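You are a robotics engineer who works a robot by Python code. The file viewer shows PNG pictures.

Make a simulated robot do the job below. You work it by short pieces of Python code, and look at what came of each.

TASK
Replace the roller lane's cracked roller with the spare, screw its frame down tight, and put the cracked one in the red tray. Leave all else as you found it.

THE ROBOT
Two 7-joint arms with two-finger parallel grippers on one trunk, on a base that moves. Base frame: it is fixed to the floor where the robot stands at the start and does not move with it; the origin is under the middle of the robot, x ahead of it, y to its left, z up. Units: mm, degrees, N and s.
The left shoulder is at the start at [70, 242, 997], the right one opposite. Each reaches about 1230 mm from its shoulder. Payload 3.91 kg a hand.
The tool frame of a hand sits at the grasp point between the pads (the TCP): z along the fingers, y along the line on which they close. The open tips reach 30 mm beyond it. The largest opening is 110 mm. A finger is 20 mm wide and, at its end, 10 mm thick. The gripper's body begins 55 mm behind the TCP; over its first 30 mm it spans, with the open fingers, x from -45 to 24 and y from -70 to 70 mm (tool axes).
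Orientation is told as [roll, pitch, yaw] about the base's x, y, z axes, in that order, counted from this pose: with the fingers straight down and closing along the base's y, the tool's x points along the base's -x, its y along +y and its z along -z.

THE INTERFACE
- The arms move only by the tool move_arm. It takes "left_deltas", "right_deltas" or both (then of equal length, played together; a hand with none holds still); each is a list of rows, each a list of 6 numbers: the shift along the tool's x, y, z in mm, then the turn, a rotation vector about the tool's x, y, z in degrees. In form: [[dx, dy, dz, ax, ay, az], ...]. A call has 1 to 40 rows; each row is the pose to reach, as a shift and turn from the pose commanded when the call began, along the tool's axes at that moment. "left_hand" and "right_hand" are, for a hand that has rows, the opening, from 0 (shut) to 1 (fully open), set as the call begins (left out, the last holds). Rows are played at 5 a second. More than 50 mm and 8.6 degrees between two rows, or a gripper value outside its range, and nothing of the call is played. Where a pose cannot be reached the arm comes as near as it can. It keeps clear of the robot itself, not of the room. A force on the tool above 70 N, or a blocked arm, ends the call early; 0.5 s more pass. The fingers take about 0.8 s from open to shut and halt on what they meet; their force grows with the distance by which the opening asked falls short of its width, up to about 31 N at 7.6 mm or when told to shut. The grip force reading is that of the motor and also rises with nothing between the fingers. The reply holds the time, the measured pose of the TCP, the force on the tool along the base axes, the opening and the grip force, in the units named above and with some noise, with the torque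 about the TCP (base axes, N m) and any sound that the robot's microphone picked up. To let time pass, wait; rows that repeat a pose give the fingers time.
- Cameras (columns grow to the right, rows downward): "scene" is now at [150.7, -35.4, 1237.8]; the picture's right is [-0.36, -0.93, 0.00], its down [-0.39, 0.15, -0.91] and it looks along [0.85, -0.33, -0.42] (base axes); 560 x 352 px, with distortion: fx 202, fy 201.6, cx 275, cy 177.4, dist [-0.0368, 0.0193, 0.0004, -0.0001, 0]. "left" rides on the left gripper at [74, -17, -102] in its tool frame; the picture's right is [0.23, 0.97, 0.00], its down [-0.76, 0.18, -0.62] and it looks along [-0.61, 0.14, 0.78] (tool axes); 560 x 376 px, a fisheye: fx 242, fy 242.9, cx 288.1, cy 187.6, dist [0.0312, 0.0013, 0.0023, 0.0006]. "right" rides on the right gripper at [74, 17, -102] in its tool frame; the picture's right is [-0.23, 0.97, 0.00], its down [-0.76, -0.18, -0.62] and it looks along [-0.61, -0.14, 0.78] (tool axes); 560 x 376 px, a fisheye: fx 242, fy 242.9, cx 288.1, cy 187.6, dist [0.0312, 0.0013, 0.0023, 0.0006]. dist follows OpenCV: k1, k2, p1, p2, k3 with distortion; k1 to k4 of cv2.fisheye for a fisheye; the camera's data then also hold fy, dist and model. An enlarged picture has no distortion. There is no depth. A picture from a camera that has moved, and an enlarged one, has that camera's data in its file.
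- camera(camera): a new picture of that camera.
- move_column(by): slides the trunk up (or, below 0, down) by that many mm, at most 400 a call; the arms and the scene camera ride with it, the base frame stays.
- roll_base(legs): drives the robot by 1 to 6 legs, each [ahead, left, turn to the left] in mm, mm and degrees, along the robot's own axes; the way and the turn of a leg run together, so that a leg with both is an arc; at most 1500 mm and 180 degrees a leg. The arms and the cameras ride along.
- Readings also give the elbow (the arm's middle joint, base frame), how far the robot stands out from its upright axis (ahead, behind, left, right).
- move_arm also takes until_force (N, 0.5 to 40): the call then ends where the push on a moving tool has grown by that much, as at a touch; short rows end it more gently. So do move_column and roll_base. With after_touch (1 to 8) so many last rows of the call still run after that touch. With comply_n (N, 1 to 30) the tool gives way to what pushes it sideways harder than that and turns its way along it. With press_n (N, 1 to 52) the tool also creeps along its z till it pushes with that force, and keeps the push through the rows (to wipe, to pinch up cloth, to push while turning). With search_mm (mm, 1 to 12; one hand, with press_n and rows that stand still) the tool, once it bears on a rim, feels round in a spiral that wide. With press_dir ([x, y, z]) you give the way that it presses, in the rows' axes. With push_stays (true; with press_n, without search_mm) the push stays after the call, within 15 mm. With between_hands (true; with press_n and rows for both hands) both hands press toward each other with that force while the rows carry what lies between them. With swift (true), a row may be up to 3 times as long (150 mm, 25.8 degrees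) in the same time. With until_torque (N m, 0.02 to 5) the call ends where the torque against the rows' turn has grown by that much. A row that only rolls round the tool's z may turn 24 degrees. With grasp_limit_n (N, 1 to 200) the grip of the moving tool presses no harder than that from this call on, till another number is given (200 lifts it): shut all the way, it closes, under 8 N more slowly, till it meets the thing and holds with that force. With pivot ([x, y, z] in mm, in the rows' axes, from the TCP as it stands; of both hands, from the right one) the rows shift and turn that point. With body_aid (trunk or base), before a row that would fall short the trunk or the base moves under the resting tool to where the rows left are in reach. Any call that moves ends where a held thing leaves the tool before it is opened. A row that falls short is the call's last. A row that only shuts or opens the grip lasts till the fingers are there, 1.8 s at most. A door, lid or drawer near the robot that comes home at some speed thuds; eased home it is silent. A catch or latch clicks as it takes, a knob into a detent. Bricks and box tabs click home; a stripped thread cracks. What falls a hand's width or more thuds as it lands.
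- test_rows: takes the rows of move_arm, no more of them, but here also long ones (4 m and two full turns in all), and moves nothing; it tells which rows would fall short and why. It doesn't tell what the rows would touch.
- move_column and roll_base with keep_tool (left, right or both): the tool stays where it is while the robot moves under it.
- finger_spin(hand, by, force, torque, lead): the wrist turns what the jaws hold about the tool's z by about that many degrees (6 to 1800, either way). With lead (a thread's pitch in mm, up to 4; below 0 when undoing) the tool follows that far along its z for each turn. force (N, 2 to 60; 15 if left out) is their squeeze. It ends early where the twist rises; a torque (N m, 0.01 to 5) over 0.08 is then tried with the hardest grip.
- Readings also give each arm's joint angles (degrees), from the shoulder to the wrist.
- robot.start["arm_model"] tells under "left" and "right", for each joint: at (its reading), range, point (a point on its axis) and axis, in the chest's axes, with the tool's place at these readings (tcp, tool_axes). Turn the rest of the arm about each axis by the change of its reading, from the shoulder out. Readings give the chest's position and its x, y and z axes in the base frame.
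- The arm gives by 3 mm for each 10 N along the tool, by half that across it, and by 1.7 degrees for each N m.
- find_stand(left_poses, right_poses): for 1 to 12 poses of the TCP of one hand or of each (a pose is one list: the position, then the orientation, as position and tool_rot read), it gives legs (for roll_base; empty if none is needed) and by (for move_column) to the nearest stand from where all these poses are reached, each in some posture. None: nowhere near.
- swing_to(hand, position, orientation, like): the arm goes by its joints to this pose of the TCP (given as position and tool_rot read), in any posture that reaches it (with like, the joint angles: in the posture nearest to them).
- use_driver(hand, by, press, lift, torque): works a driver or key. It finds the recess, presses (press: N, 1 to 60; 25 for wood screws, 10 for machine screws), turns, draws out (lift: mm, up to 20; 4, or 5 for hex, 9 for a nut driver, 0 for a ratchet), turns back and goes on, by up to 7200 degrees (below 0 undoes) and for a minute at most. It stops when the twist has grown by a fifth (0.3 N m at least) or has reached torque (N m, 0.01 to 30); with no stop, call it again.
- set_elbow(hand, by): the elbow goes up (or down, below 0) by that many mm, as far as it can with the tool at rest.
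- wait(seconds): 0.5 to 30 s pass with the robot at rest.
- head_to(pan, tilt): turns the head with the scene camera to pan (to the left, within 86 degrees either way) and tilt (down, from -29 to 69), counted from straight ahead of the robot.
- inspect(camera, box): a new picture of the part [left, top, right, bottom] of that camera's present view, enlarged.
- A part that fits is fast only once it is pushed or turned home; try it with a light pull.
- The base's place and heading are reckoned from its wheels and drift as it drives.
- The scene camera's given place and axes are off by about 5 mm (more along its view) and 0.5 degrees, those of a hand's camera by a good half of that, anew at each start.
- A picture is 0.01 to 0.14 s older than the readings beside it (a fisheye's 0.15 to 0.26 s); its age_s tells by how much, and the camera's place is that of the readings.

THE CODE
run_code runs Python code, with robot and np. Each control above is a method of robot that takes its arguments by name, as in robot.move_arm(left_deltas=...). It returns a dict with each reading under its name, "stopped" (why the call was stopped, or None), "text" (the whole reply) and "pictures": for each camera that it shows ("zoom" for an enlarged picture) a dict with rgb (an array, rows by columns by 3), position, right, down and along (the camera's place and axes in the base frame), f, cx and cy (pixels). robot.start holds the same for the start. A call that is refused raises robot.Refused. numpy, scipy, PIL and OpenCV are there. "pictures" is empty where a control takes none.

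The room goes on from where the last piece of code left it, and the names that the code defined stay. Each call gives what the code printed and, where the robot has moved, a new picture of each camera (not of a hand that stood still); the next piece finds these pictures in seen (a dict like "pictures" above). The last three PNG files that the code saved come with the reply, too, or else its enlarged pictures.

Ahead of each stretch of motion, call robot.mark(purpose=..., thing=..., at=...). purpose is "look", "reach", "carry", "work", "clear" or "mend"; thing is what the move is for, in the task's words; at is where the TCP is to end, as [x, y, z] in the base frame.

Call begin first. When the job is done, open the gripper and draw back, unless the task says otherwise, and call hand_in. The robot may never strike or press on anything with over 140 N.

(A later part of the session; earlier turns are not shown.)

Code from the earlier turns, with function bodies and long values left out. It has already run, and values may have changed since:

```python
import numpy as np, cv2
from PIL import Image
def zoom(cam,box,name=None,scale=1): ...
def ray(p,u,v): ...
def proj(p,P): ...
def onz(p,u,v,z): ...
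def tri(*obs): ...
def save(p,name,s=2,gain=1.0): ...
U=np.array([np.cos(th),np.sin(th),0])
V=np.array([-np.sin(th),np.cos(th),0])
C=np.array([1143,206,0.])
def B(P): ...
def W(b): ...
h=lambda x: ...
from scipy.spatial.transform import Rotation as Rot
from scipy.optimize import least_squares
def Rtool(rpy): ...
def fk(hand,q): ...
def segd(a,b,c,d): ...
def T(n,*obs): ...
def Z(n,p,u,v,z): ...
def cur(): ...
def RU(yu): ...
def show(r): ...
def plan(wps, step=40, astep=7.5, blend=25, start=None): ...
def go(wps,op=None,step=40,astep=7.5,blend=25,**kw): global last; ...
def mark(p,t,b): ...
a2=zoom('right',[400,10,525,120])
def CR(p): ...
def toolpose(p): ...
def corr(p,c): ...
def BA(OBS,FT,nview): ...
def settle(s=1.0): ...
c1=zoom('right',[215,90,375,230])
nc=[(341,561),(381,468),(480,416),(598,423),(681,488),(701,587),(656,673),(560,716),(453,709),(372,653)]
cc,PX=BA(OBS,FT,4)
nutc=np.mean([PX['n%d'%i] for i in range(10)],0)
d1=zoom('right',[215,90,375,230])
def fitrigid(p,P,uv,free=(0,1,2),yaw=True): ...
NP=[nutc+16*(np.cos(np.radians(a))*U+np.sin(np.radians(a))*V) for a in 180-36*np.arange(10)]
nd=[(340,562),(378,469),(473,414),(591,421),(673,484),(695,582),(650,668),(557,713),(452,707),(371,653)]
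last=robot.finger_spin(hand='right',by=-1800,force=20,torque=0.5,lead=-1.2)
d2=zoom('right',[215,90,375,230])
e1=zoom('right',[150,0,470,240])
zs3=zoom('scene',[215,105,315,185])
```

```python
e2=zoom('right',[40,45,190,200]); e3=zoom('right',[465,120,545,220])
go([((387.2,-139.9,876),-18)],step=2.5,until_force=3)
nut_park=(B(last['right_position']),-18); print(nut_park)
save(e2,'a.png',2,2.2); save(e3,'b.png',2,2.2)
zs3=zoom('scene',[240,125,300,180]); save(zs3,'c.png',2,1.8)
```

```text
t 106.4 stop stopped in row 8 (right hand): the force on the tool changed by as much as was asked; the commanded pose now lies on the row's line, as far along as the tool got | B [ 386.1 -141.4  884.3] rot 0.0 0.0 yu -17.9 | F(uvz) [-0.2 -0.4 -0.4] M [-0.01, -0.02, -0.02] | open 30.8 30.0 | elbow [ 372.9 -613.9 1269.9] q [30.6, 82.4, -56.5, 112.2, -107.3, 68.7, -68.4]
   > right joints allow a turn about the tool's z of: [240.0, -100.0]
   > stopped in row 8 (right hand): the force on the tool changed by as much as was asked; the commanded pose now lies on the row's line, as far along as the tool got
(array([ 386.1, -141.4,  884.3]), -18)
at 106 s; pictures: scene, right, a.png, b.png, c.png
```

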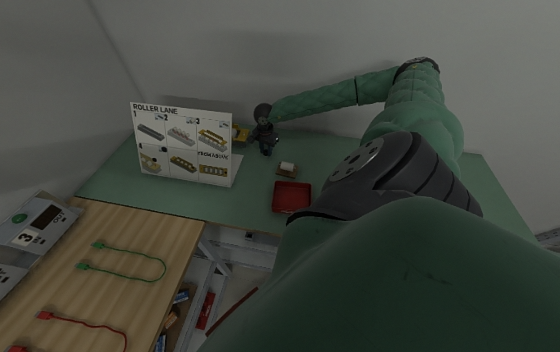

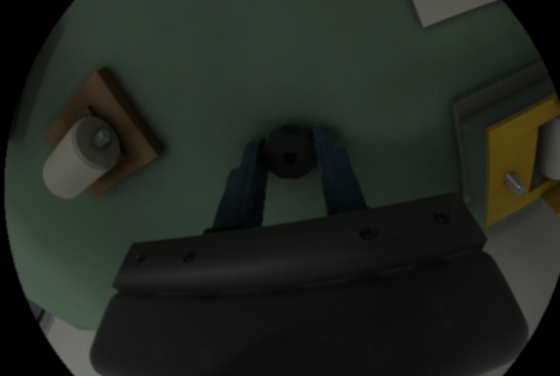

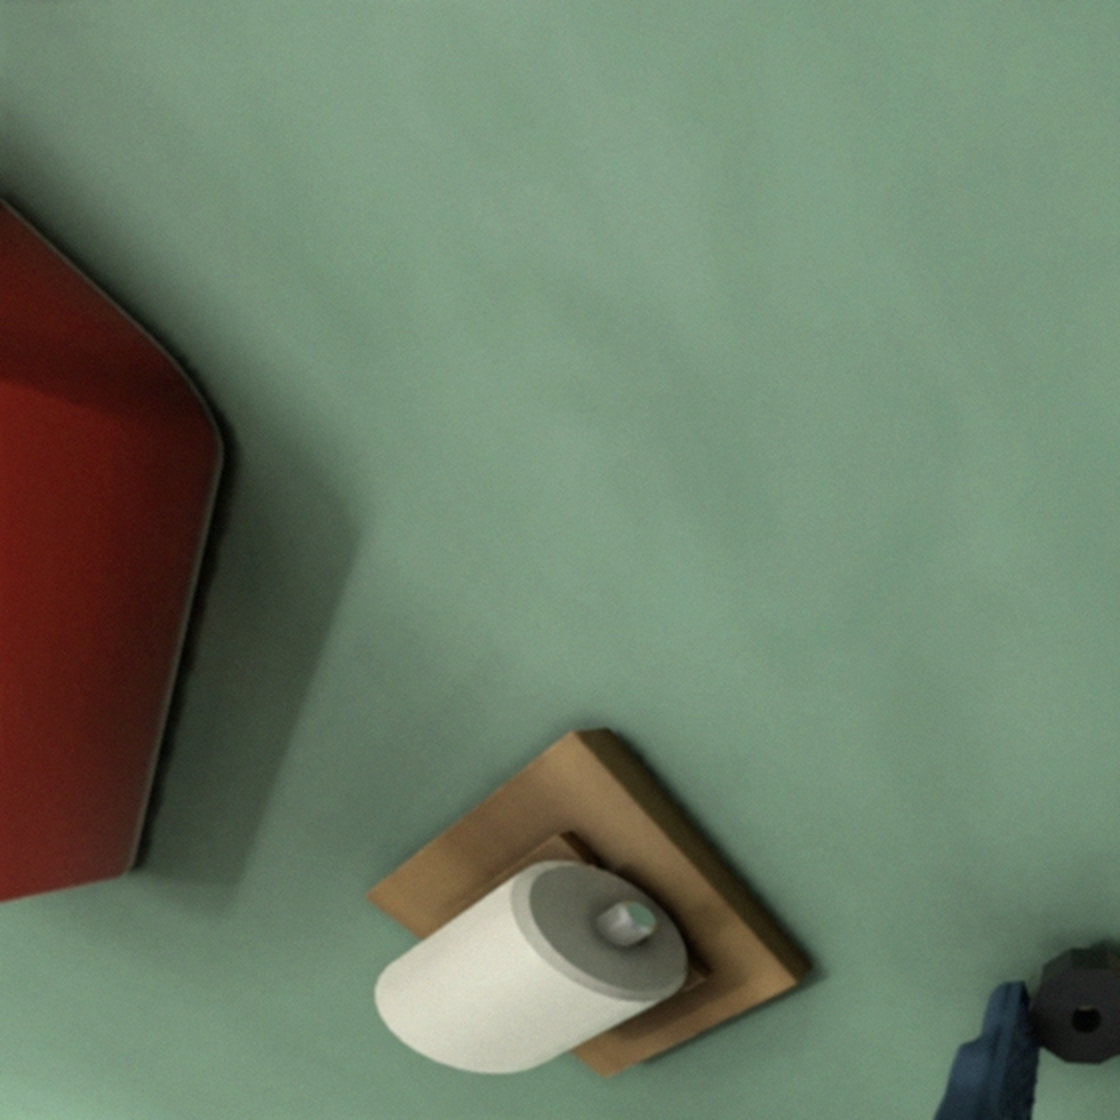

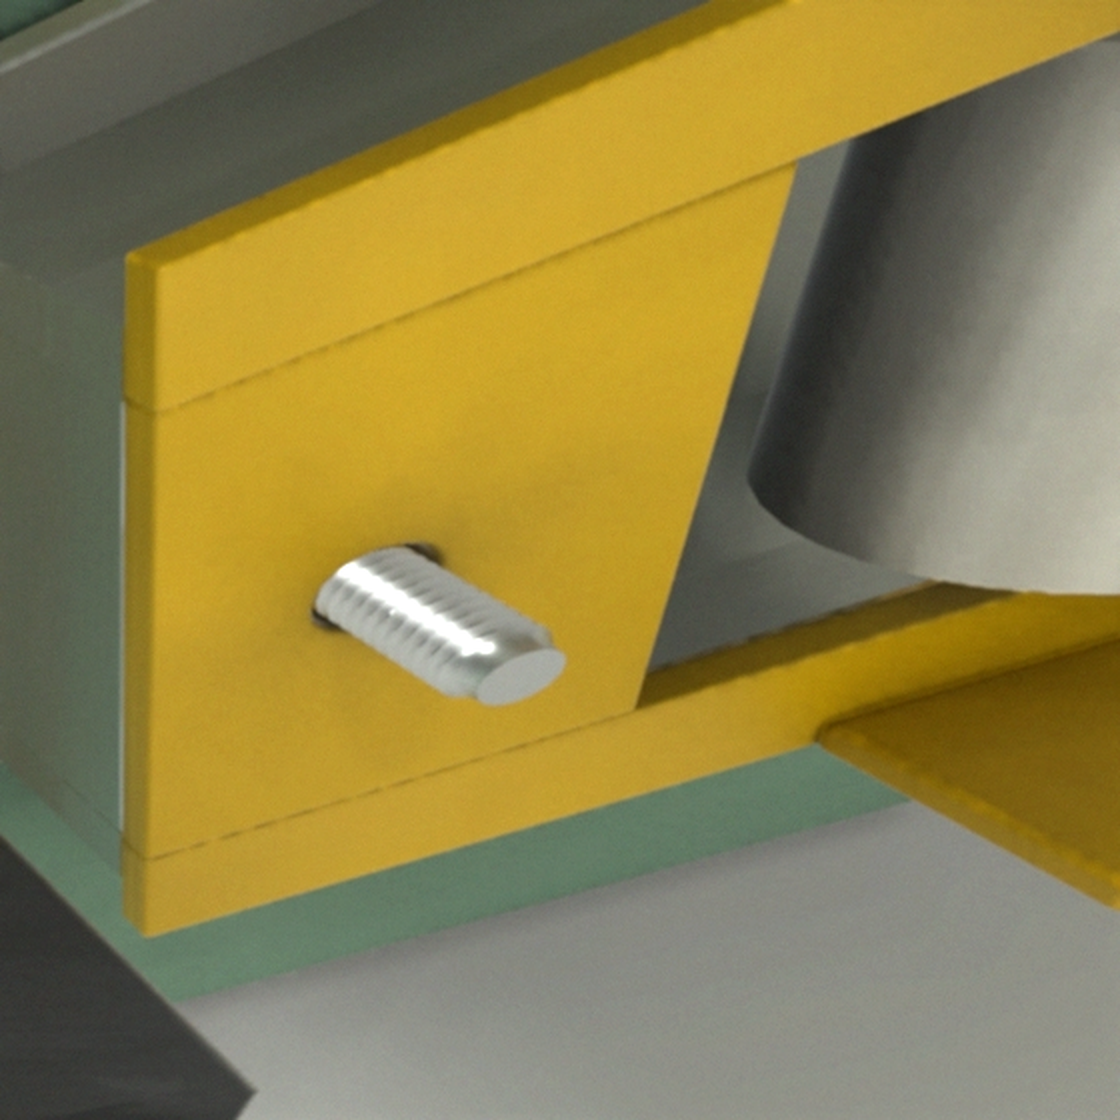

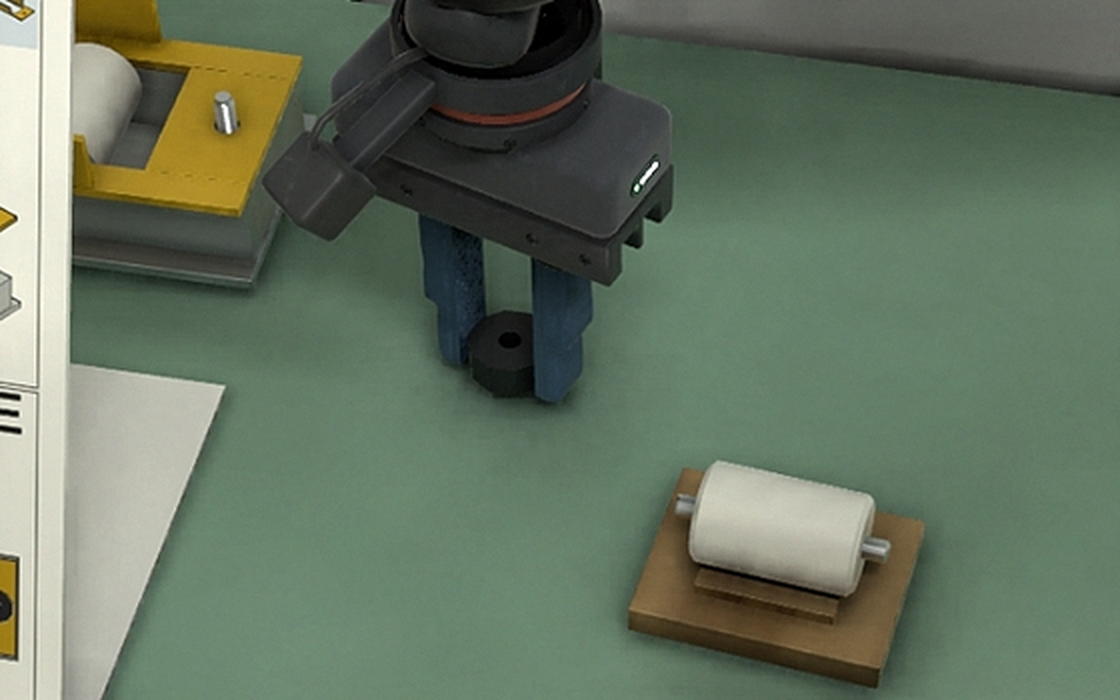

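```python
def grip(op,**kw):
    global last
    last=robot.move_arm(right_deltas=[[0]*6],right_hand=op/110,**kw); show(last); return last
mark('clear','frame nut',(386,-141,930))
grip(44)
f0=zoom('right',[215,90,375,230])
mark('reach','frame',(458.3,137,921))
go([((386,-141,935),-18),((455,-70,985),-50),((458.3,137,985),-90),((458.3,137,965),-90)],op=110,blend=20)
settle(0.3)
f1=zoom('right',[150,0,440,240]); save(f1,'a.png',2,2.2)
f2=robot.camera(camera='right')['pictures']['right']; save(f2,'b.png',2,2)
zs3=zoom('scene',[150,50,350,175]); save(zs3,'c.png',2,1.8)
```

```text
t 107.0 stop None | B [ 386.5 -141.3  884.5] rot -0.1 0.0 yu -17.9 | F(uvz) [ 0.1 -0.4  0.9] M [0.01, -0.02, -0.01] | open 43.9 0.1 | elbow [ 372.  -612.9 1268.5] q [30.6, 82.3, -56.5, 112.1, -107.2, 68.8, -68.6]
   > left_mean force: [-0.31, -0.05, 0.16]
   > right_mean force: [-0.27, -0.2, -0.02]
   > right joints allow a turn about the tool's z of: [240.0, -100.0]
t 110.0 stop None | B [460.1 136.5 965.5] rot 0.3 0.2 yu -90.1 | F(uvz) [-0.1  0.1  0.6] M [-0.01, 0.03, 0.02] | open 109.9 0.1 | elbow [ 365.3 -365.9 1141.6] q [50.8, 52.8, -49.7, 83.0, -113.7, 93.4, -5.8]
   > right joints allow a turn about the tool's z of: [200.0, -160.0]
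settled [458.3 135.6 966.5] [  0.25   0.23 -90.42]
at 110 s; pictures: scene, right, a.png, b.png, c.png
```

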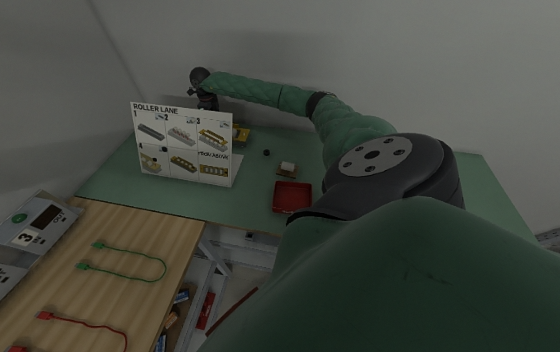

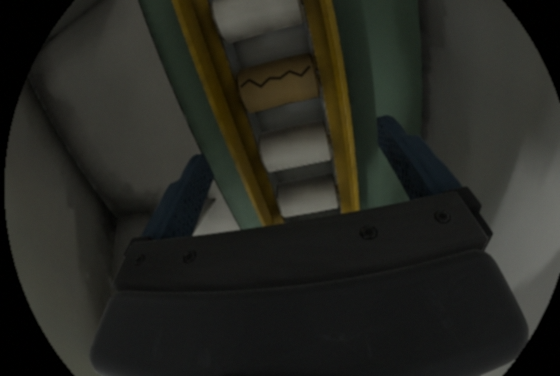

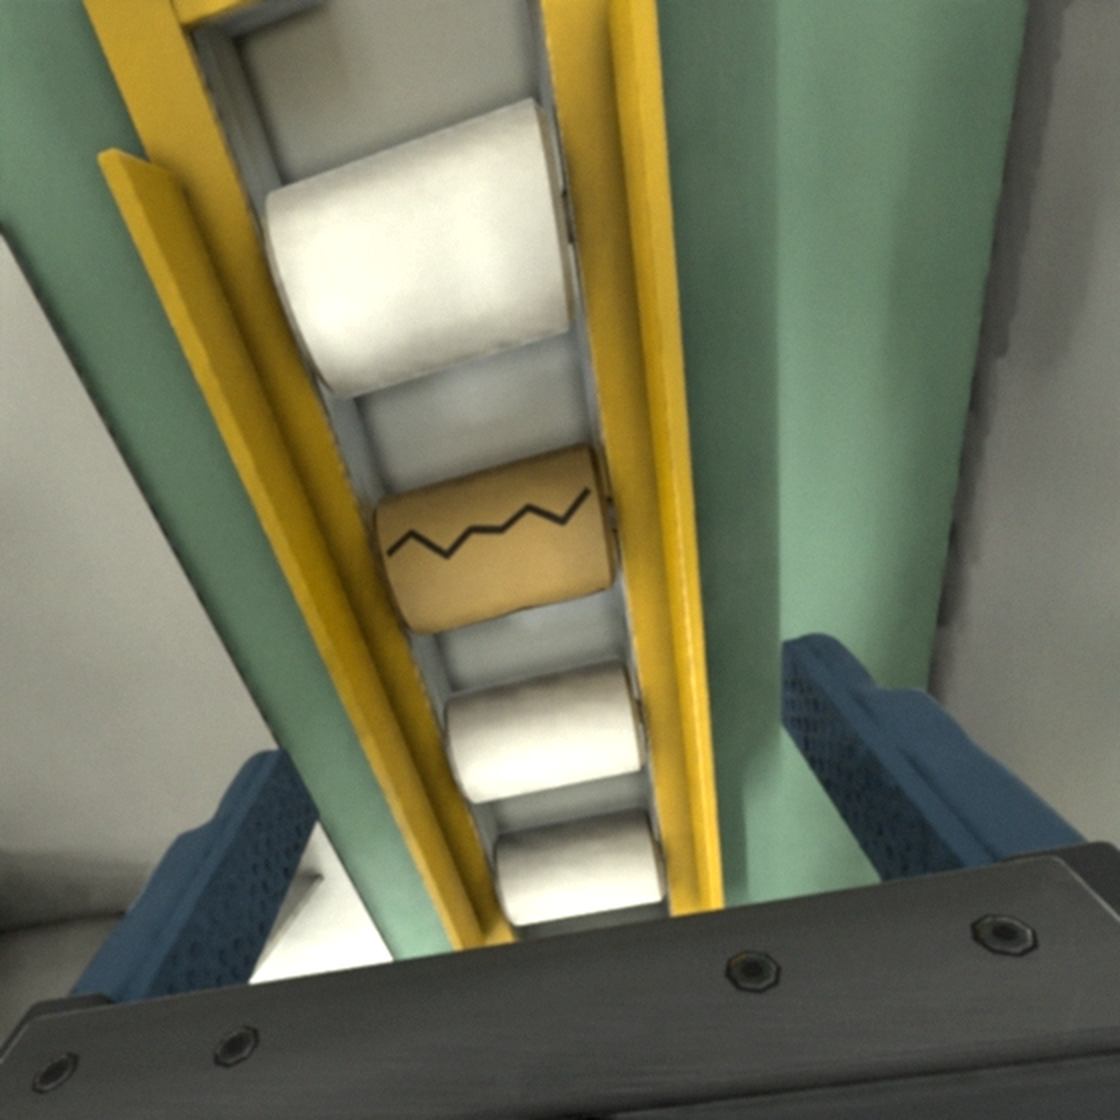

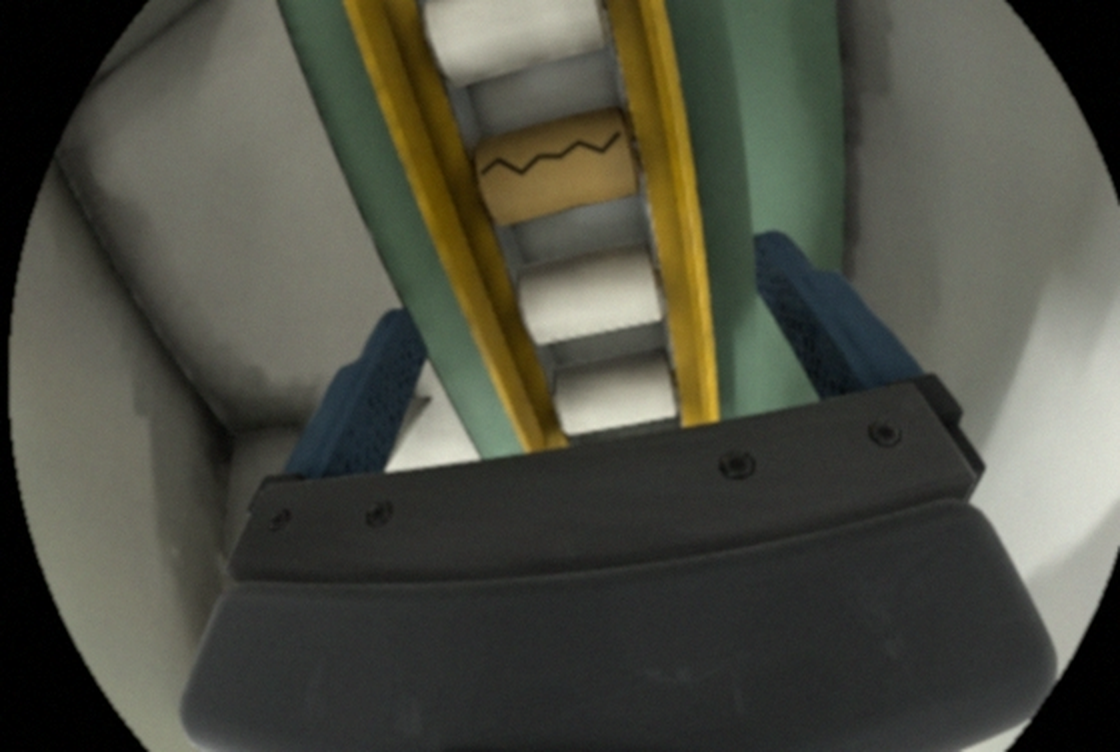

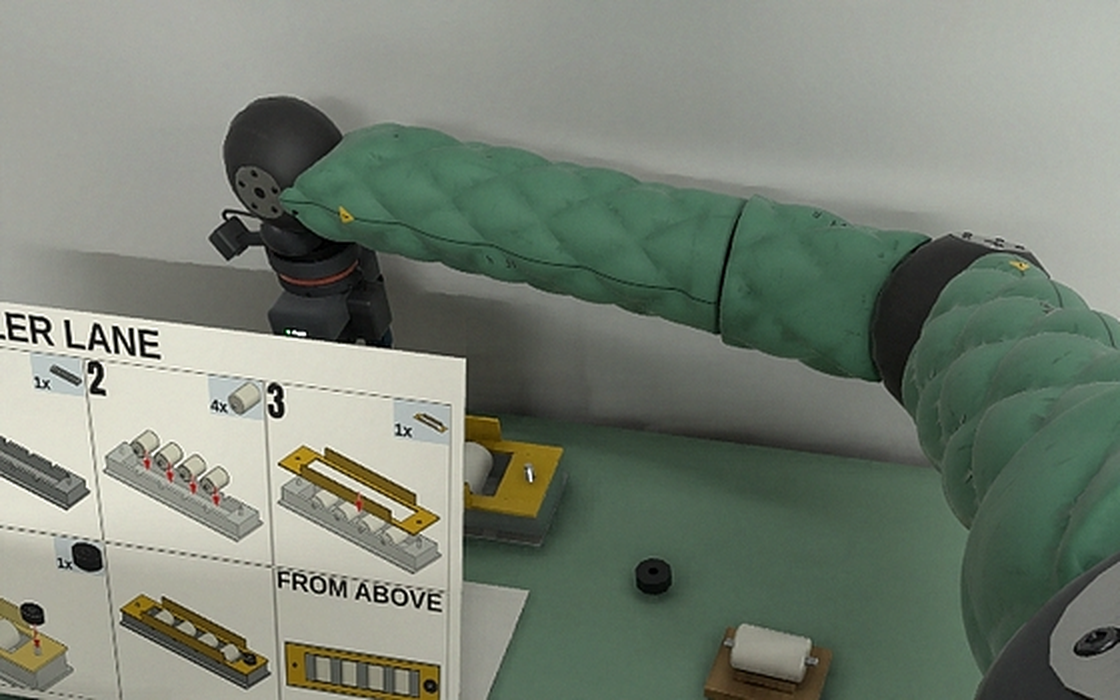

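```python
def ZC(p,u,v,z): return B(onz(corr(p,cc),h(u),h(v),z))
for u,v in [(98,157),(457,949),(656,0),(723,908)]: print(ZC(f1,u,v,912.5))
for u,v in [(186,29),(510,930),(541,0),(671,914)]: print(ZC(f1,u,v,888))
def ortho(p,z,u0,u1,v0,v1,s=4,gain=2.2):
    # top view: columns = -v (left is far end), rows = -u
    vv,uu=np.meshgrid(v1-np.arange(int((v1-v0)*s))/s,u1-np.arange(int((u1-u0)*s))/s)
    P=C+uu.reshape(-1,1)*U+vv.reshape(-1,1)*V+[0,0,z]
    m=proj(corr(p,cc),P).reshape(uu.shape+(2,)).astype(np.float32)
    return np.clip(cv2.remap(p['rgb'],m[...,0],m[...,1],cv2.INTER_CUBIC)*gain,0,255).astype(np.uint8)
def gridded(im,u0,u1,v0,v1,s=4,g=10):
    im=im.copy()
    for u in range(int(np.ceil(u0/g)*g),int(u1),g):
        y=int(round((u1-u)*s)); cv2.putText(im,str(u),(0,y+4),0,0.35,(255,0,0),1)
        for v in range(int(np.ceil(v0/g)*g),int(v1),g): cv2.circle(im,(int(round((v1-v)*s)),y),1,(255,0,0),-1)
    for v in range(int(np.ceil(v0/g)*g),int(v1),g): cv2.putText(im,str(v),(int((v1-v)*s)-10,10),0,0.35,(255,0,0),1)
    return im
bx=(400,520,-45,320)
Image.fromarray(np.vstack([gridded(ortho(p,888,*bx),*bx) for p in (f1,a2)])).save('a.png')
```

```text
[410.5 245.5 912.5]
[411.6  47.3 912.5]
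[502.9 240.2 912.5]
[502.8  45.4 912.5]
[425.7 261.7 888. ]
[425.3  27.9 888. ]
[487.8 250.1 888. ]
[487.6  21.7 888. ]
at 110 s; pictures: a.png
```

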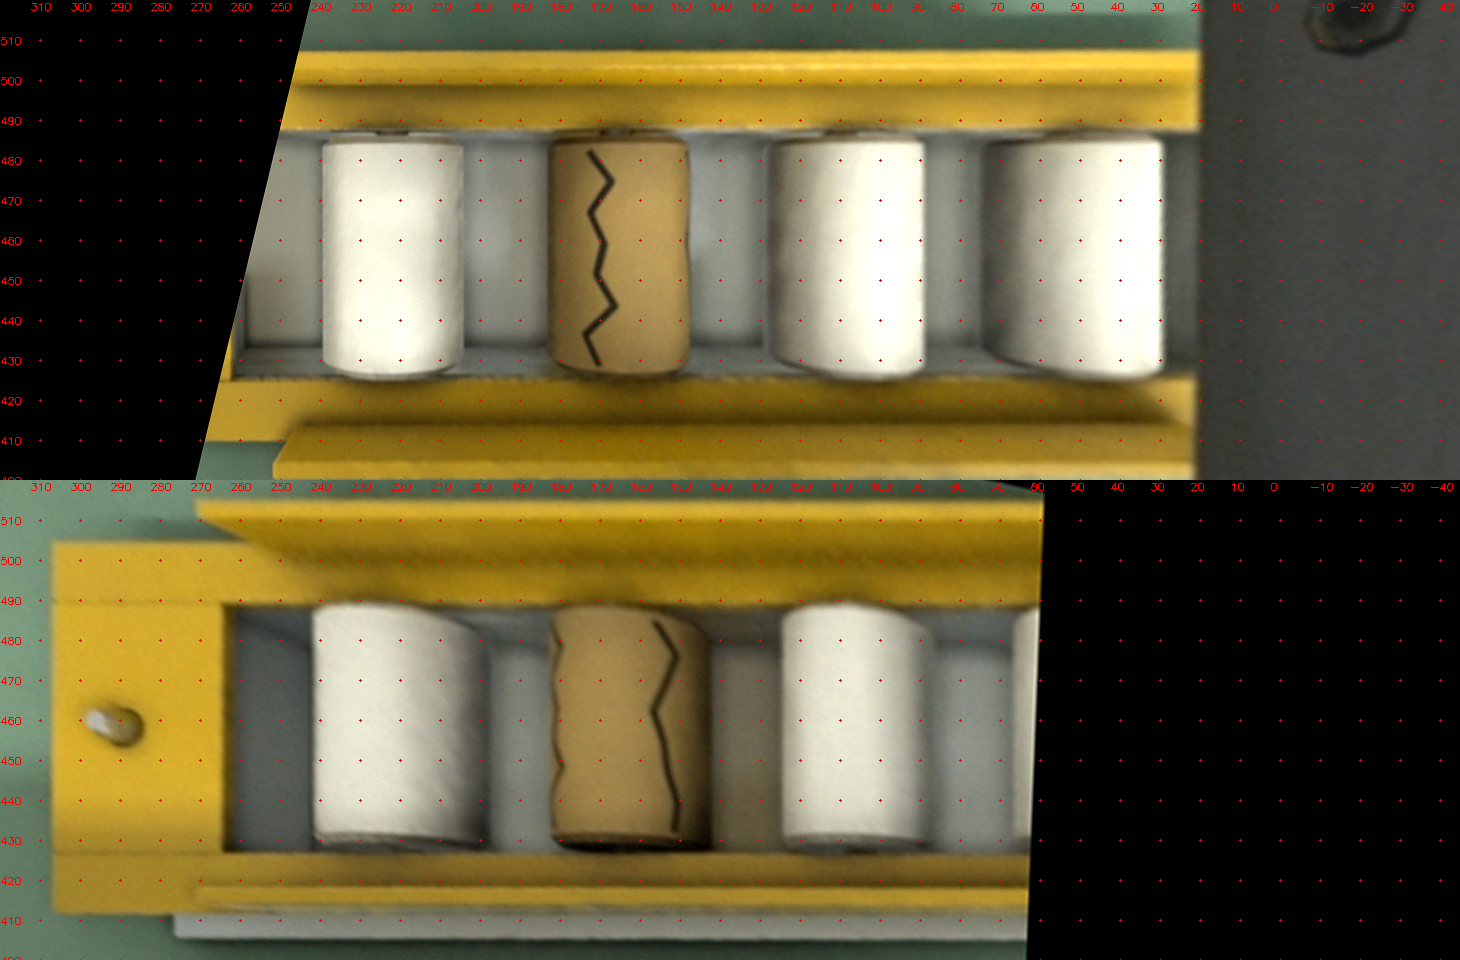

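```python
go([((456.8,136,921),-90)],step=15,until_force=6)
settle(0.2)
g0=zoom('right',[150,0,440,240])
grip(0,grasp_limit_n=200)
frame_pick=(B(last['right_position']),list(last['right_tool_rot']),list(last['right_joint angles']))
settle(0.2)
g1=zoom('right',[150,0,440,240]); save(g1,'a.png',2,2.2)
g2=zoom('right',[70,0,430,60]); save(g2,'b.png',2,2.2)
gs=zoom('scene',[222,118,270,154]); save(gs,'c.png',2,1.8)
```

```text
t 112.2 stop None | B [457.3 136.7 919.8] rot -0.2 0.1 yu -89.9 | F(uvz) [-0.3  0.5 -0.5] M [-0.02, -0.01, 0.01] | open 109.9 0.0 | elbow [ 356.5 -366.1 1130. ] q [48.8, 51.8, -50.7, 81.0, -114.6, 90.1, -6.9]
   > right joints allow a turn about the tool's z of: [200.0, -160.0]
settled [457.6 135.8 920.9] [ -0.19   0.11 -90.13]
t 113.3 stop None | B [457.8 136.7 920.2] rot -0.3 0.1 yu -89.8 | F(uvz) [ 0.1  0.2 -0.7] M [0.09, -0.1, 0.05] | open 91.4 31.5 | elbow [ 357.3 -364.2 1128.4] q [48.9, 51.7, -50.7, 80.8, -114.5, 90.1, -7.1]
   > left_mean force: [-0.05, -0.06, -0.18]
   > right_mean force: [0.01, 0.37, 0.46]
   > right joints allow a turn about the tool's z of: [200.0, -160.0]
settled [456.5 135.7 920.3] [ -0.32   0.12 -89.97]
at 113 s; pictures: scene, right, a.png, b.png, c.png
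```

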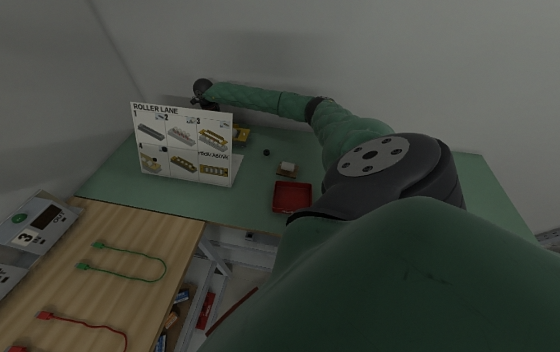

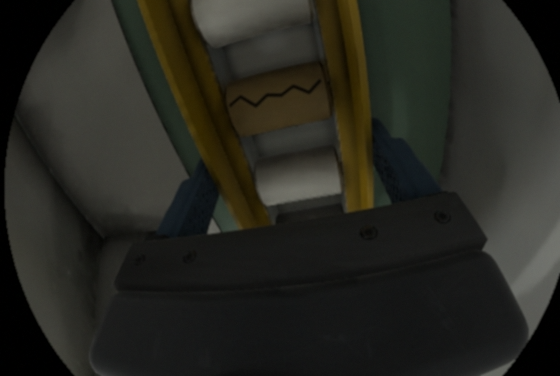

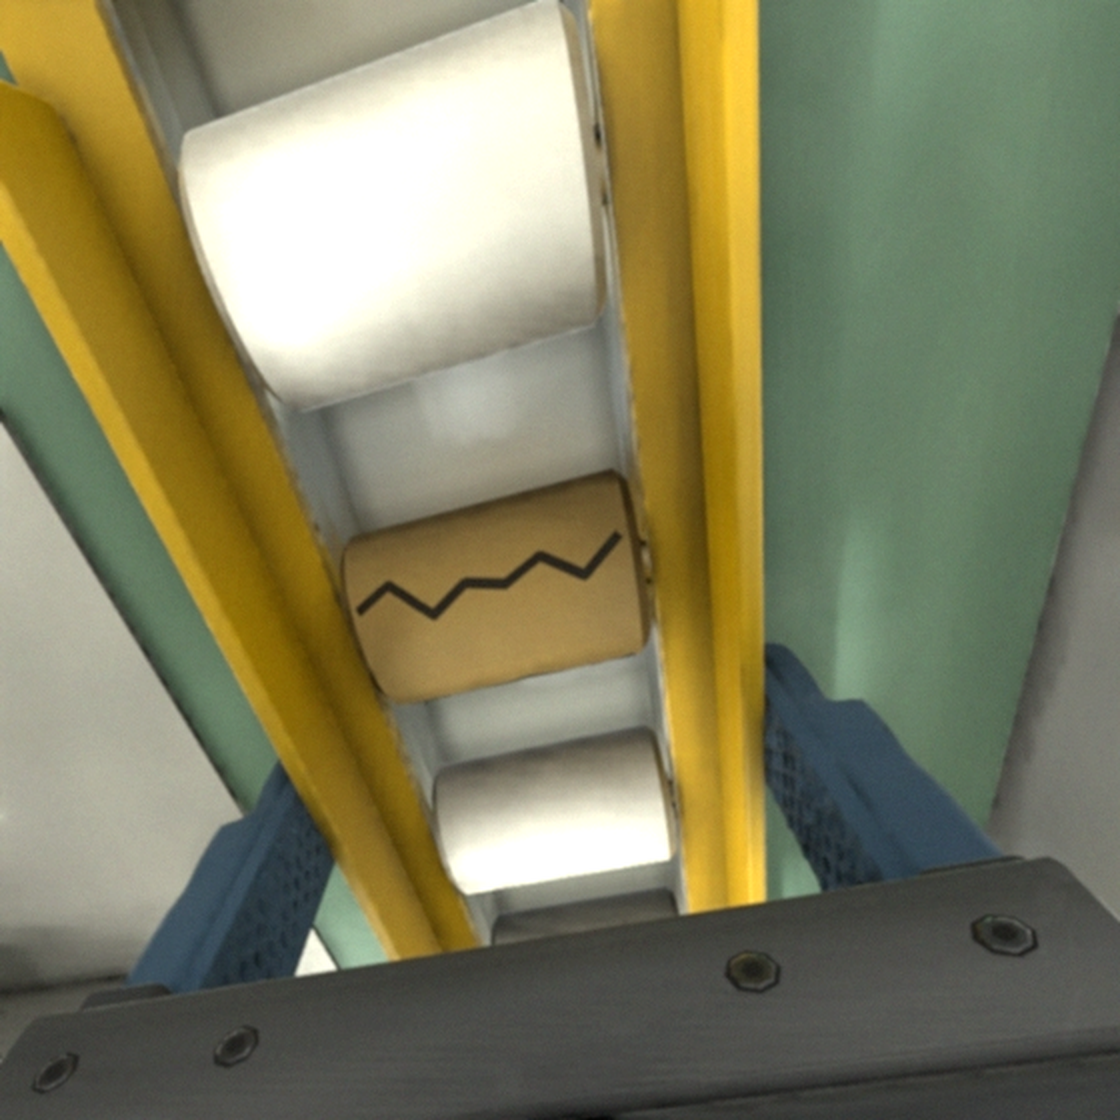

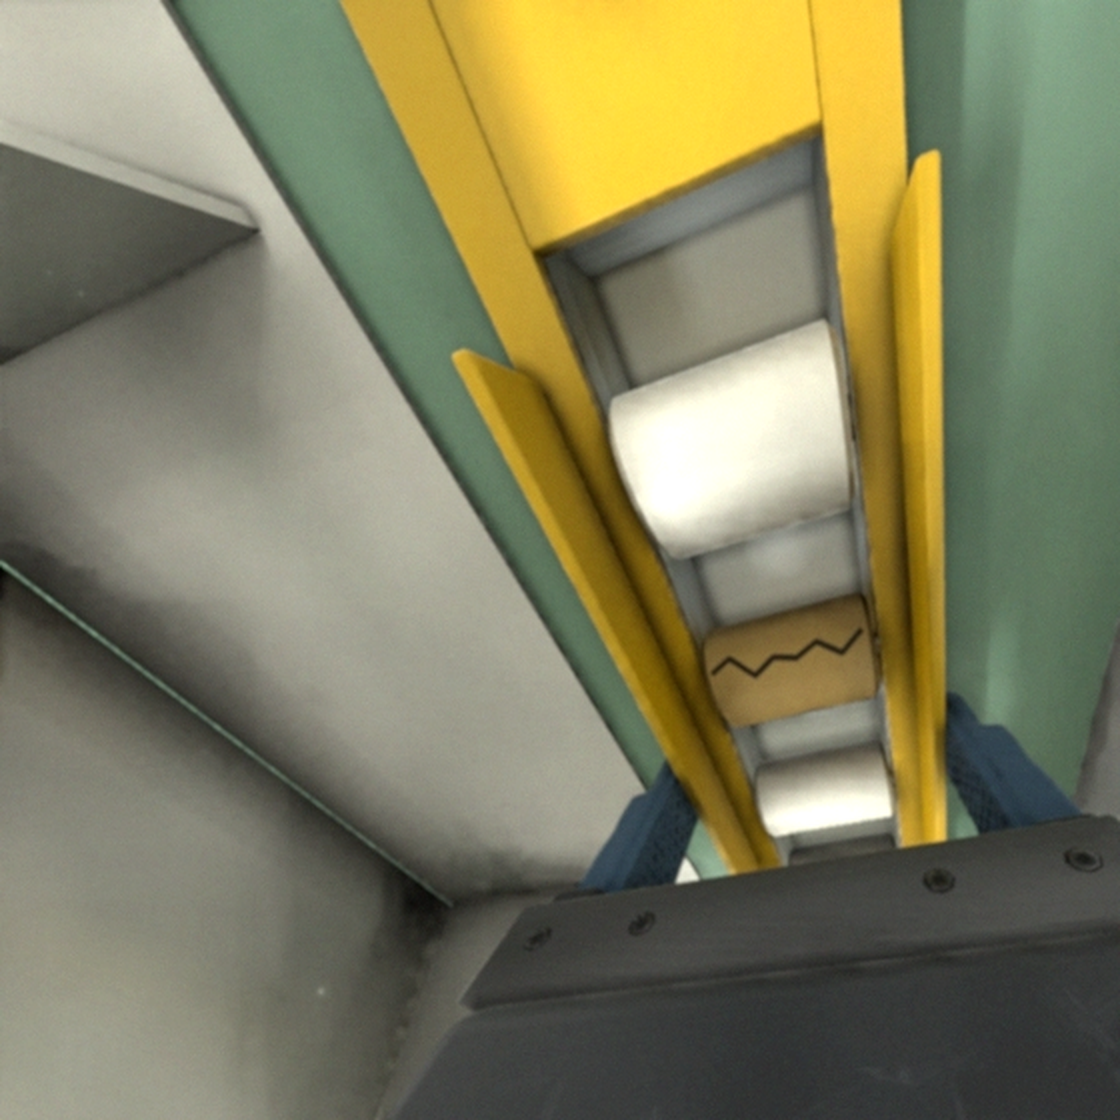

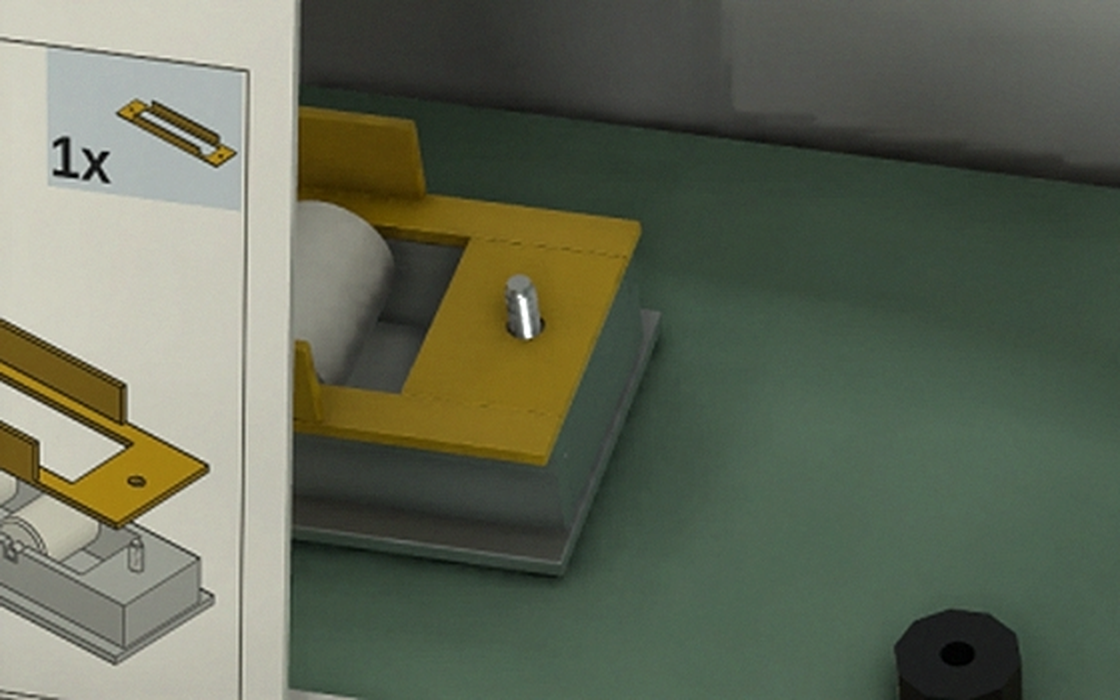

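```python
def rel(d,**kw):
    p,Rc=cur(); return go([(np.array([(p-C)@U,(p-C)@V,p[2]])+np.array(d),Rc)],**kw)
mark('carry','frame',(465,-250,885))
rel((0,0,26),step=5,until_force=12)
settle(0.2)
h1=zoom('right',[150,0,440,240]); save(h1,'a.png',2,2.2)
h2=zoom('right',[70,0,430,60])
hs=zoom('scene',[222,118,270,154]); save(hs,'c.png',2,1.8)
frame_lift=(B(last['right_position']),list(last['right_tool_rot']))
```

```text
t 115.2 stop None | B [457.2 136.8 945.5] rot -0.4 0.0 yu -90.0 | F(uvz) [-0.2  0.7 -2.3] M [-0.01, -0.02, -0.04] | open 91.4 31.2 | elbow [ 362.  -366.7 1136.3] q [50.0, 52.5, -50.3, 82.3, -113.6, 92.0, -6.4]
   > right joints allow a turn about the tool's z of: [200.0, -160.0]
settled [457.1 134.2 946.2] [ -0.24  -0.03 -89.98]
at 115 s; pictures: scene, right, a.png, c.png
```

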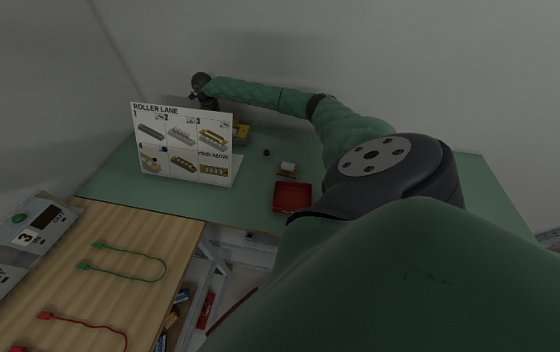

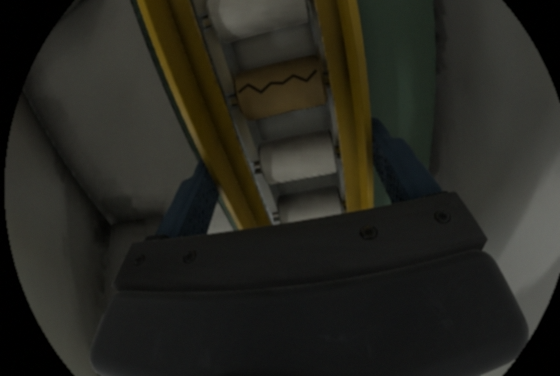

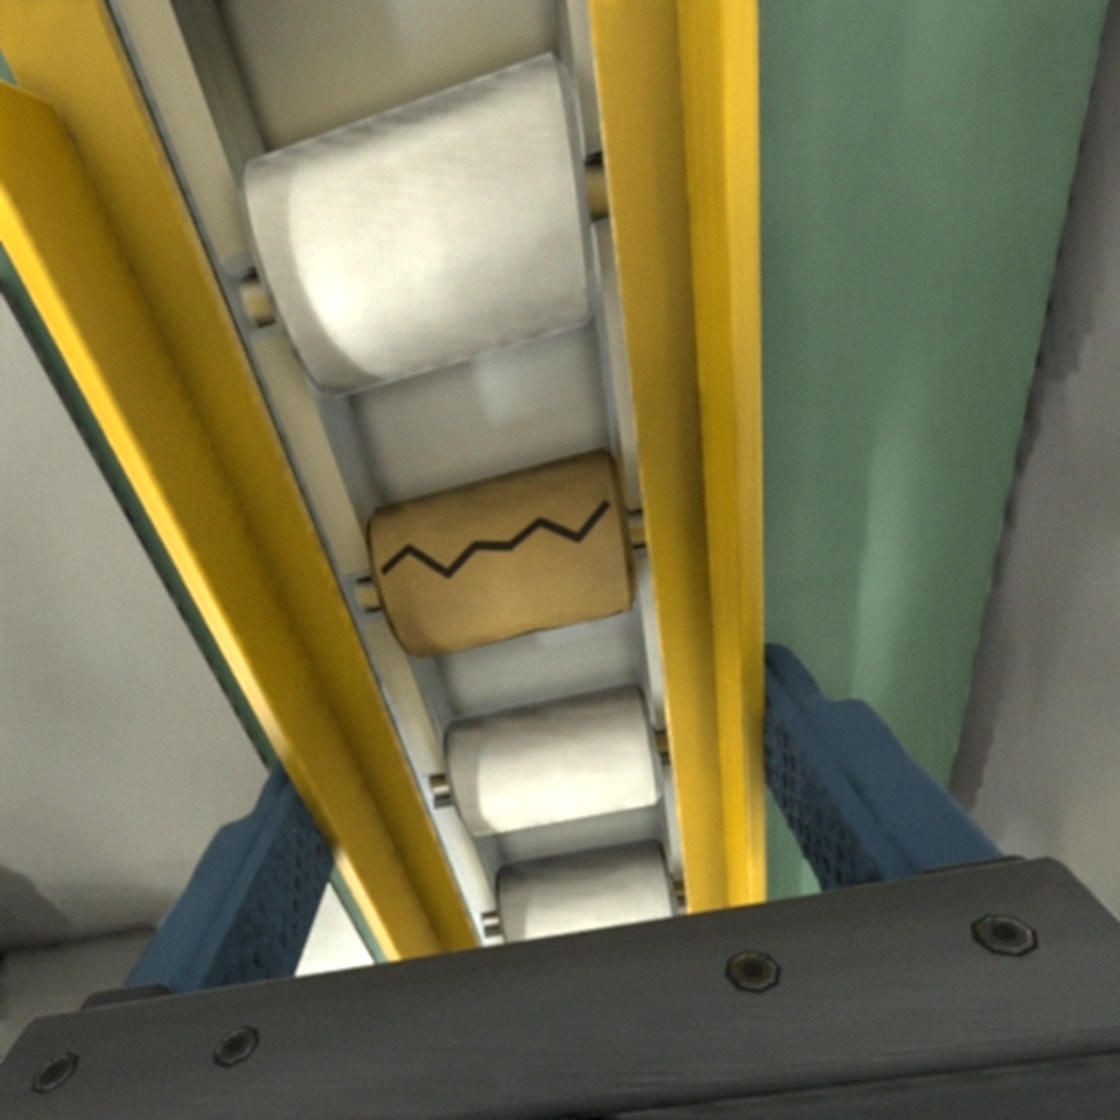

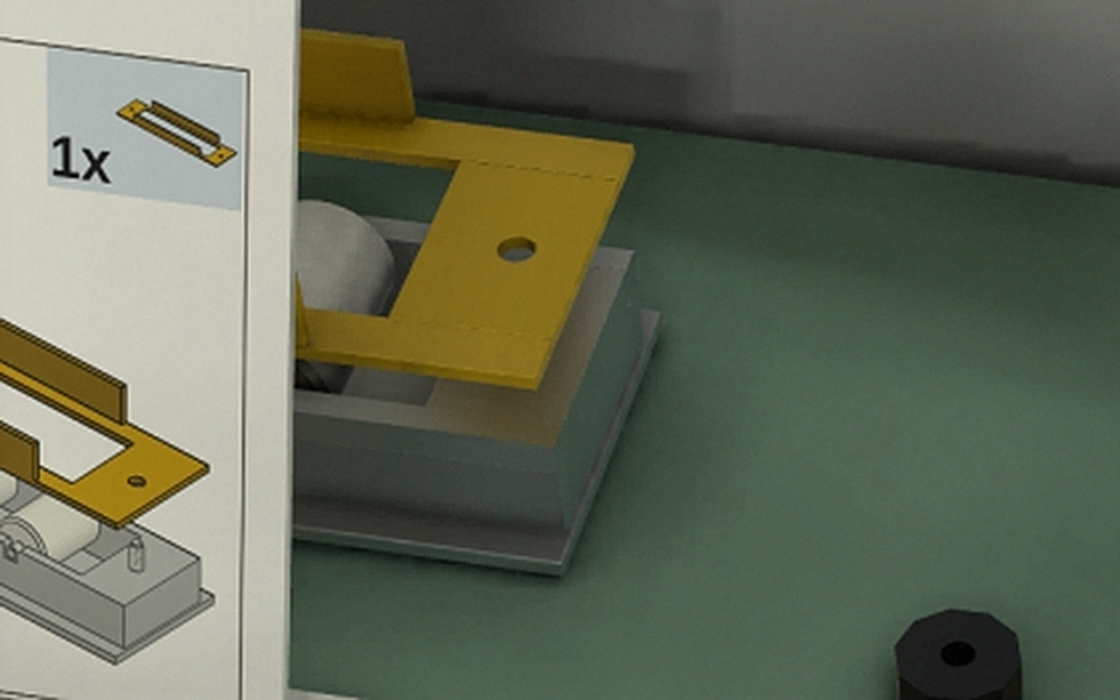

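```python
last['right_position']=list(W(frame_lift[0]))
go([((457.5,130,965),-90),((470,-245,960),-90),((470,-245,895),-90)],blend=20)
go([((470,-245,879),-90)],step=2.5,until_force=4)
frame_park=(B(last['right_position']),list(last['right_tool_rot']))
i1=zoom('right',[150,0,440,240]); save(i1,'a.png',2,2.2)
is_=zoom('scene',[222,110,342,190]); save(is_,'c.png',2,1.8)
```

```text
t 118.3 stop None | B [ 471.  -243.3  898.2] rot 0.0 -0.1 yu -89.9 | F(uvz) [-0.6 -0.6 -2.4] M [0.02, -0.01, -0.02] | open 91.4 31.2 | elbow [ 351.9 -660.7 1356.5] q [21.9, 93.4, -53.6, 107.8, -97.8, 58.7, -9.5]
   > right joints allow a turn about the tool's z of: [180.0, -160.0]
t 120.3 stop stopped in row 8 (right hand): the force on the tool changed by as much as was asked; the commanded pose now lies on the row's line, as far along as the tool got | B [ 470.2 -244.   884.6] rot -0.1 0.0 yu -89.9 | F(uvz) [-0.3 -0.6 -0.2] M [0.41, -0.18, -0.05] | open 91.4 30.8 | elbow [ 354.8 -661.  1349.7] q [21.3, 92.5, -53.9, 107.0, -98.4, 57.9, -9.5]
   > right joints allow a turn about the tool's z of: [180.0, -160.0]
   > stopped in row 8 (right hand): the force on the tool changed by as much as was asked; the commanded pose now lies on the row's line, as far along as the tool got
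at 120 s; pictures: scene, right, a.png, c.png
```

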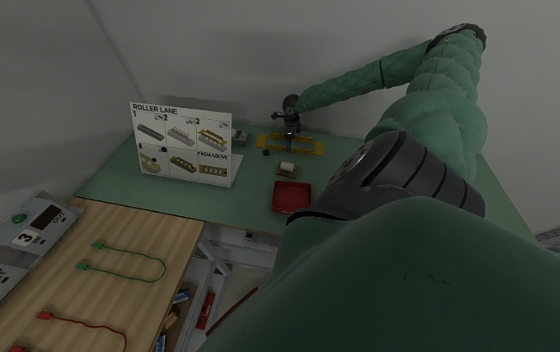

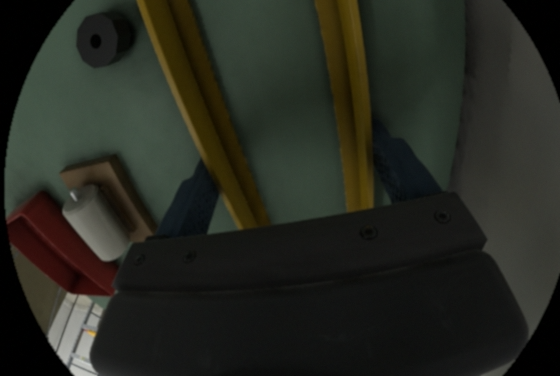

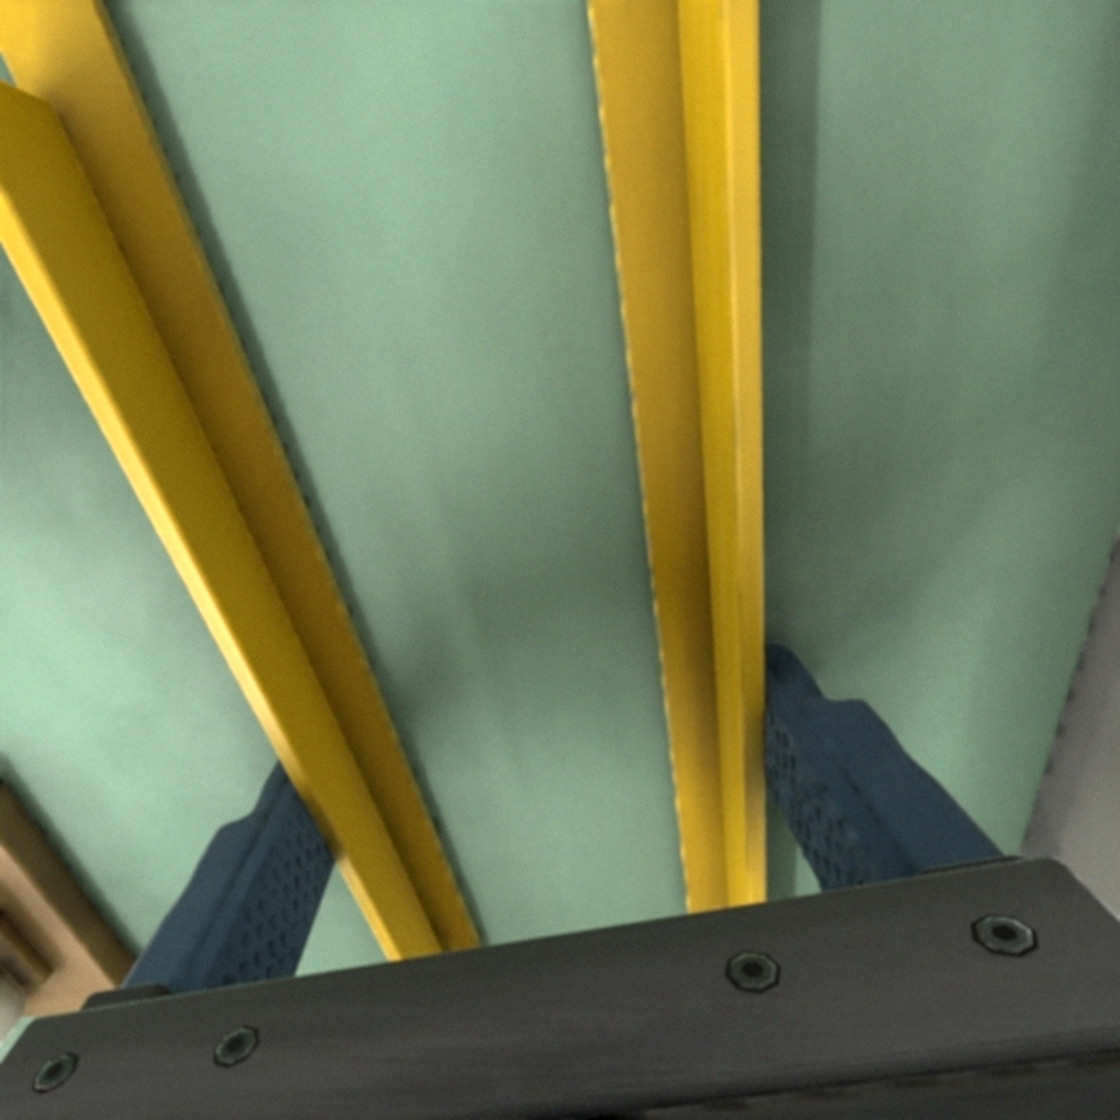

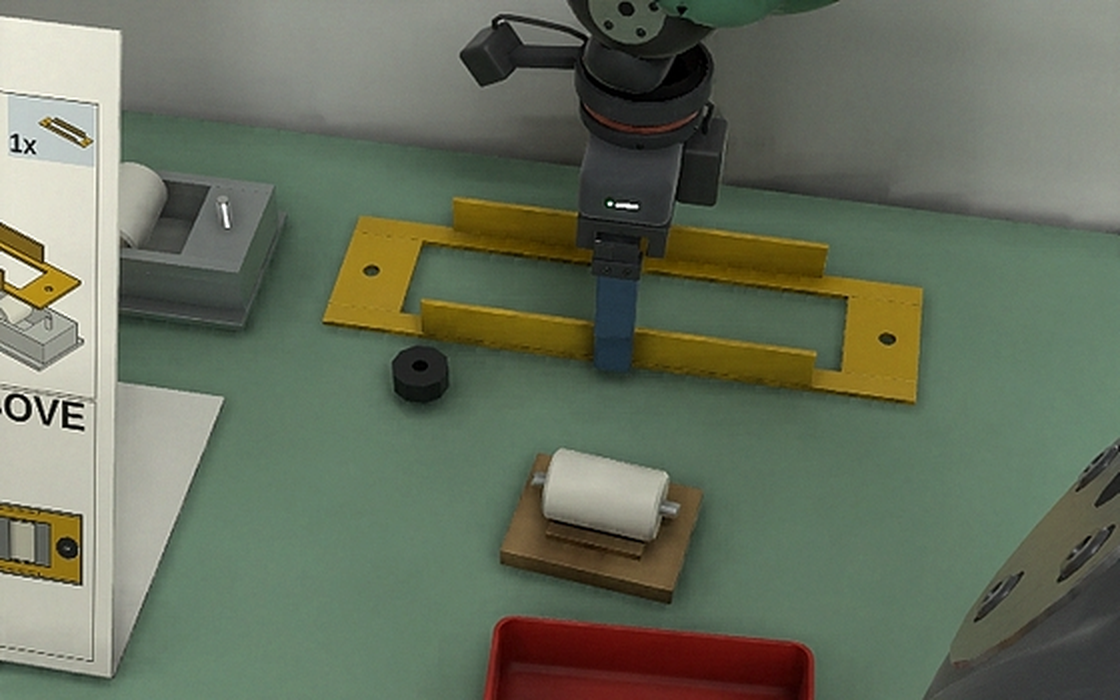

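```python
def clearance():
    e=B(last['right_elbow']); w=B(last['right_position'])+[0,0,190]
    s=np.linspace(0,1,200)[:,None]; P=e+(w-e)*s; Q=np.c_[np.full(200,316),np.clip(P[:,1],-42,380),np.full(200,1110)]
    print('forearm axis to sign',np.linalg.norm(P-Q,axis=1).min().round())
mark('clear','frame',(470,-244,925))
grip(110)
j1=zoom('right',[150,0,440,240]); j2=zoom('right',[40,140,170,280]); j3=zoom('right',[65,0,145,80]); j4=zoom('right',[70,0,430,60])
frame_park2=(B(last['right_position']),list(last['right_tool_rot']))
rel((0,0,42),step=25)
mark('reach','cracked roller',(457.3,164.5,902))
go([((468,-225,985),-85),((457.3,164.5,985),0),((457.3,164.5,950),0)],op=46,blend=20)
clearance()
k1=zoom('right',[180,40,400,230]); save(k1,'a.png',2,2.2)
k2=robot.camera(camera='right')['pictures']['right']; save(k2,'b.png',2,2)
zs3=zoom('scene',[150,50,350,175]); save(zs3,'c.png',2,1.8)
```

```text
t 120.8 stop None | B [ 469.9 -243.9  884. ] rot -0.2 -0.1 yu -89.9 | F(uvz) [-0.7  0.6  0.5] M [0.04, 0.03, -0.02] | open 109.7 0.1 | elbow [ 357.8 -656.9 1350.1] q [21.3, 92.4, -53.9, 106.8, -98.2, 58.1, -9.7]
   > left_mean force: [-0.28, -0.13, 0.45]
   > right_mean force: [0.15, -0.18, -0.85]
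   > right joints allow a turn about the tool's z of: [180.0, -160.0]
t 121.9 stop None | B [ 470.7 -242.7  926.6] rot -0.2 -0.1 yu -89.9 | F(uvz) [-0.5  0.3  0.4] M [0.0, -0.04, -0.01] | open 109.7 0.0 | elbow [ 351.9 -666.6 1373.9] q [22.4, 95.2, -52.4, 109.1, -95.7, 60.0, -10.0]
   > right joints allow a turn about the tool's z of: [180.0, -160.0]
t 125.3 stop None | B [456.5 161.6 951.3] rot 0.0 -0.4 yu -0.3 | F(uvz) [-0.3  0.5  0.2] M [0.04, -0.02, 0.02] | open 45.8 0.0 | elbow [ 358.3 -342.1 1145.4] q [52.8, 50.3, -52.3, 79.5, -114.4, 92.2, -96.1]
   > right joints allow a turn about the tool's z of: [290.0, -70.0]
forearm axis to sign 104.0
at 125 s; pictures: scene, right, a.png, b.png, c.png
```

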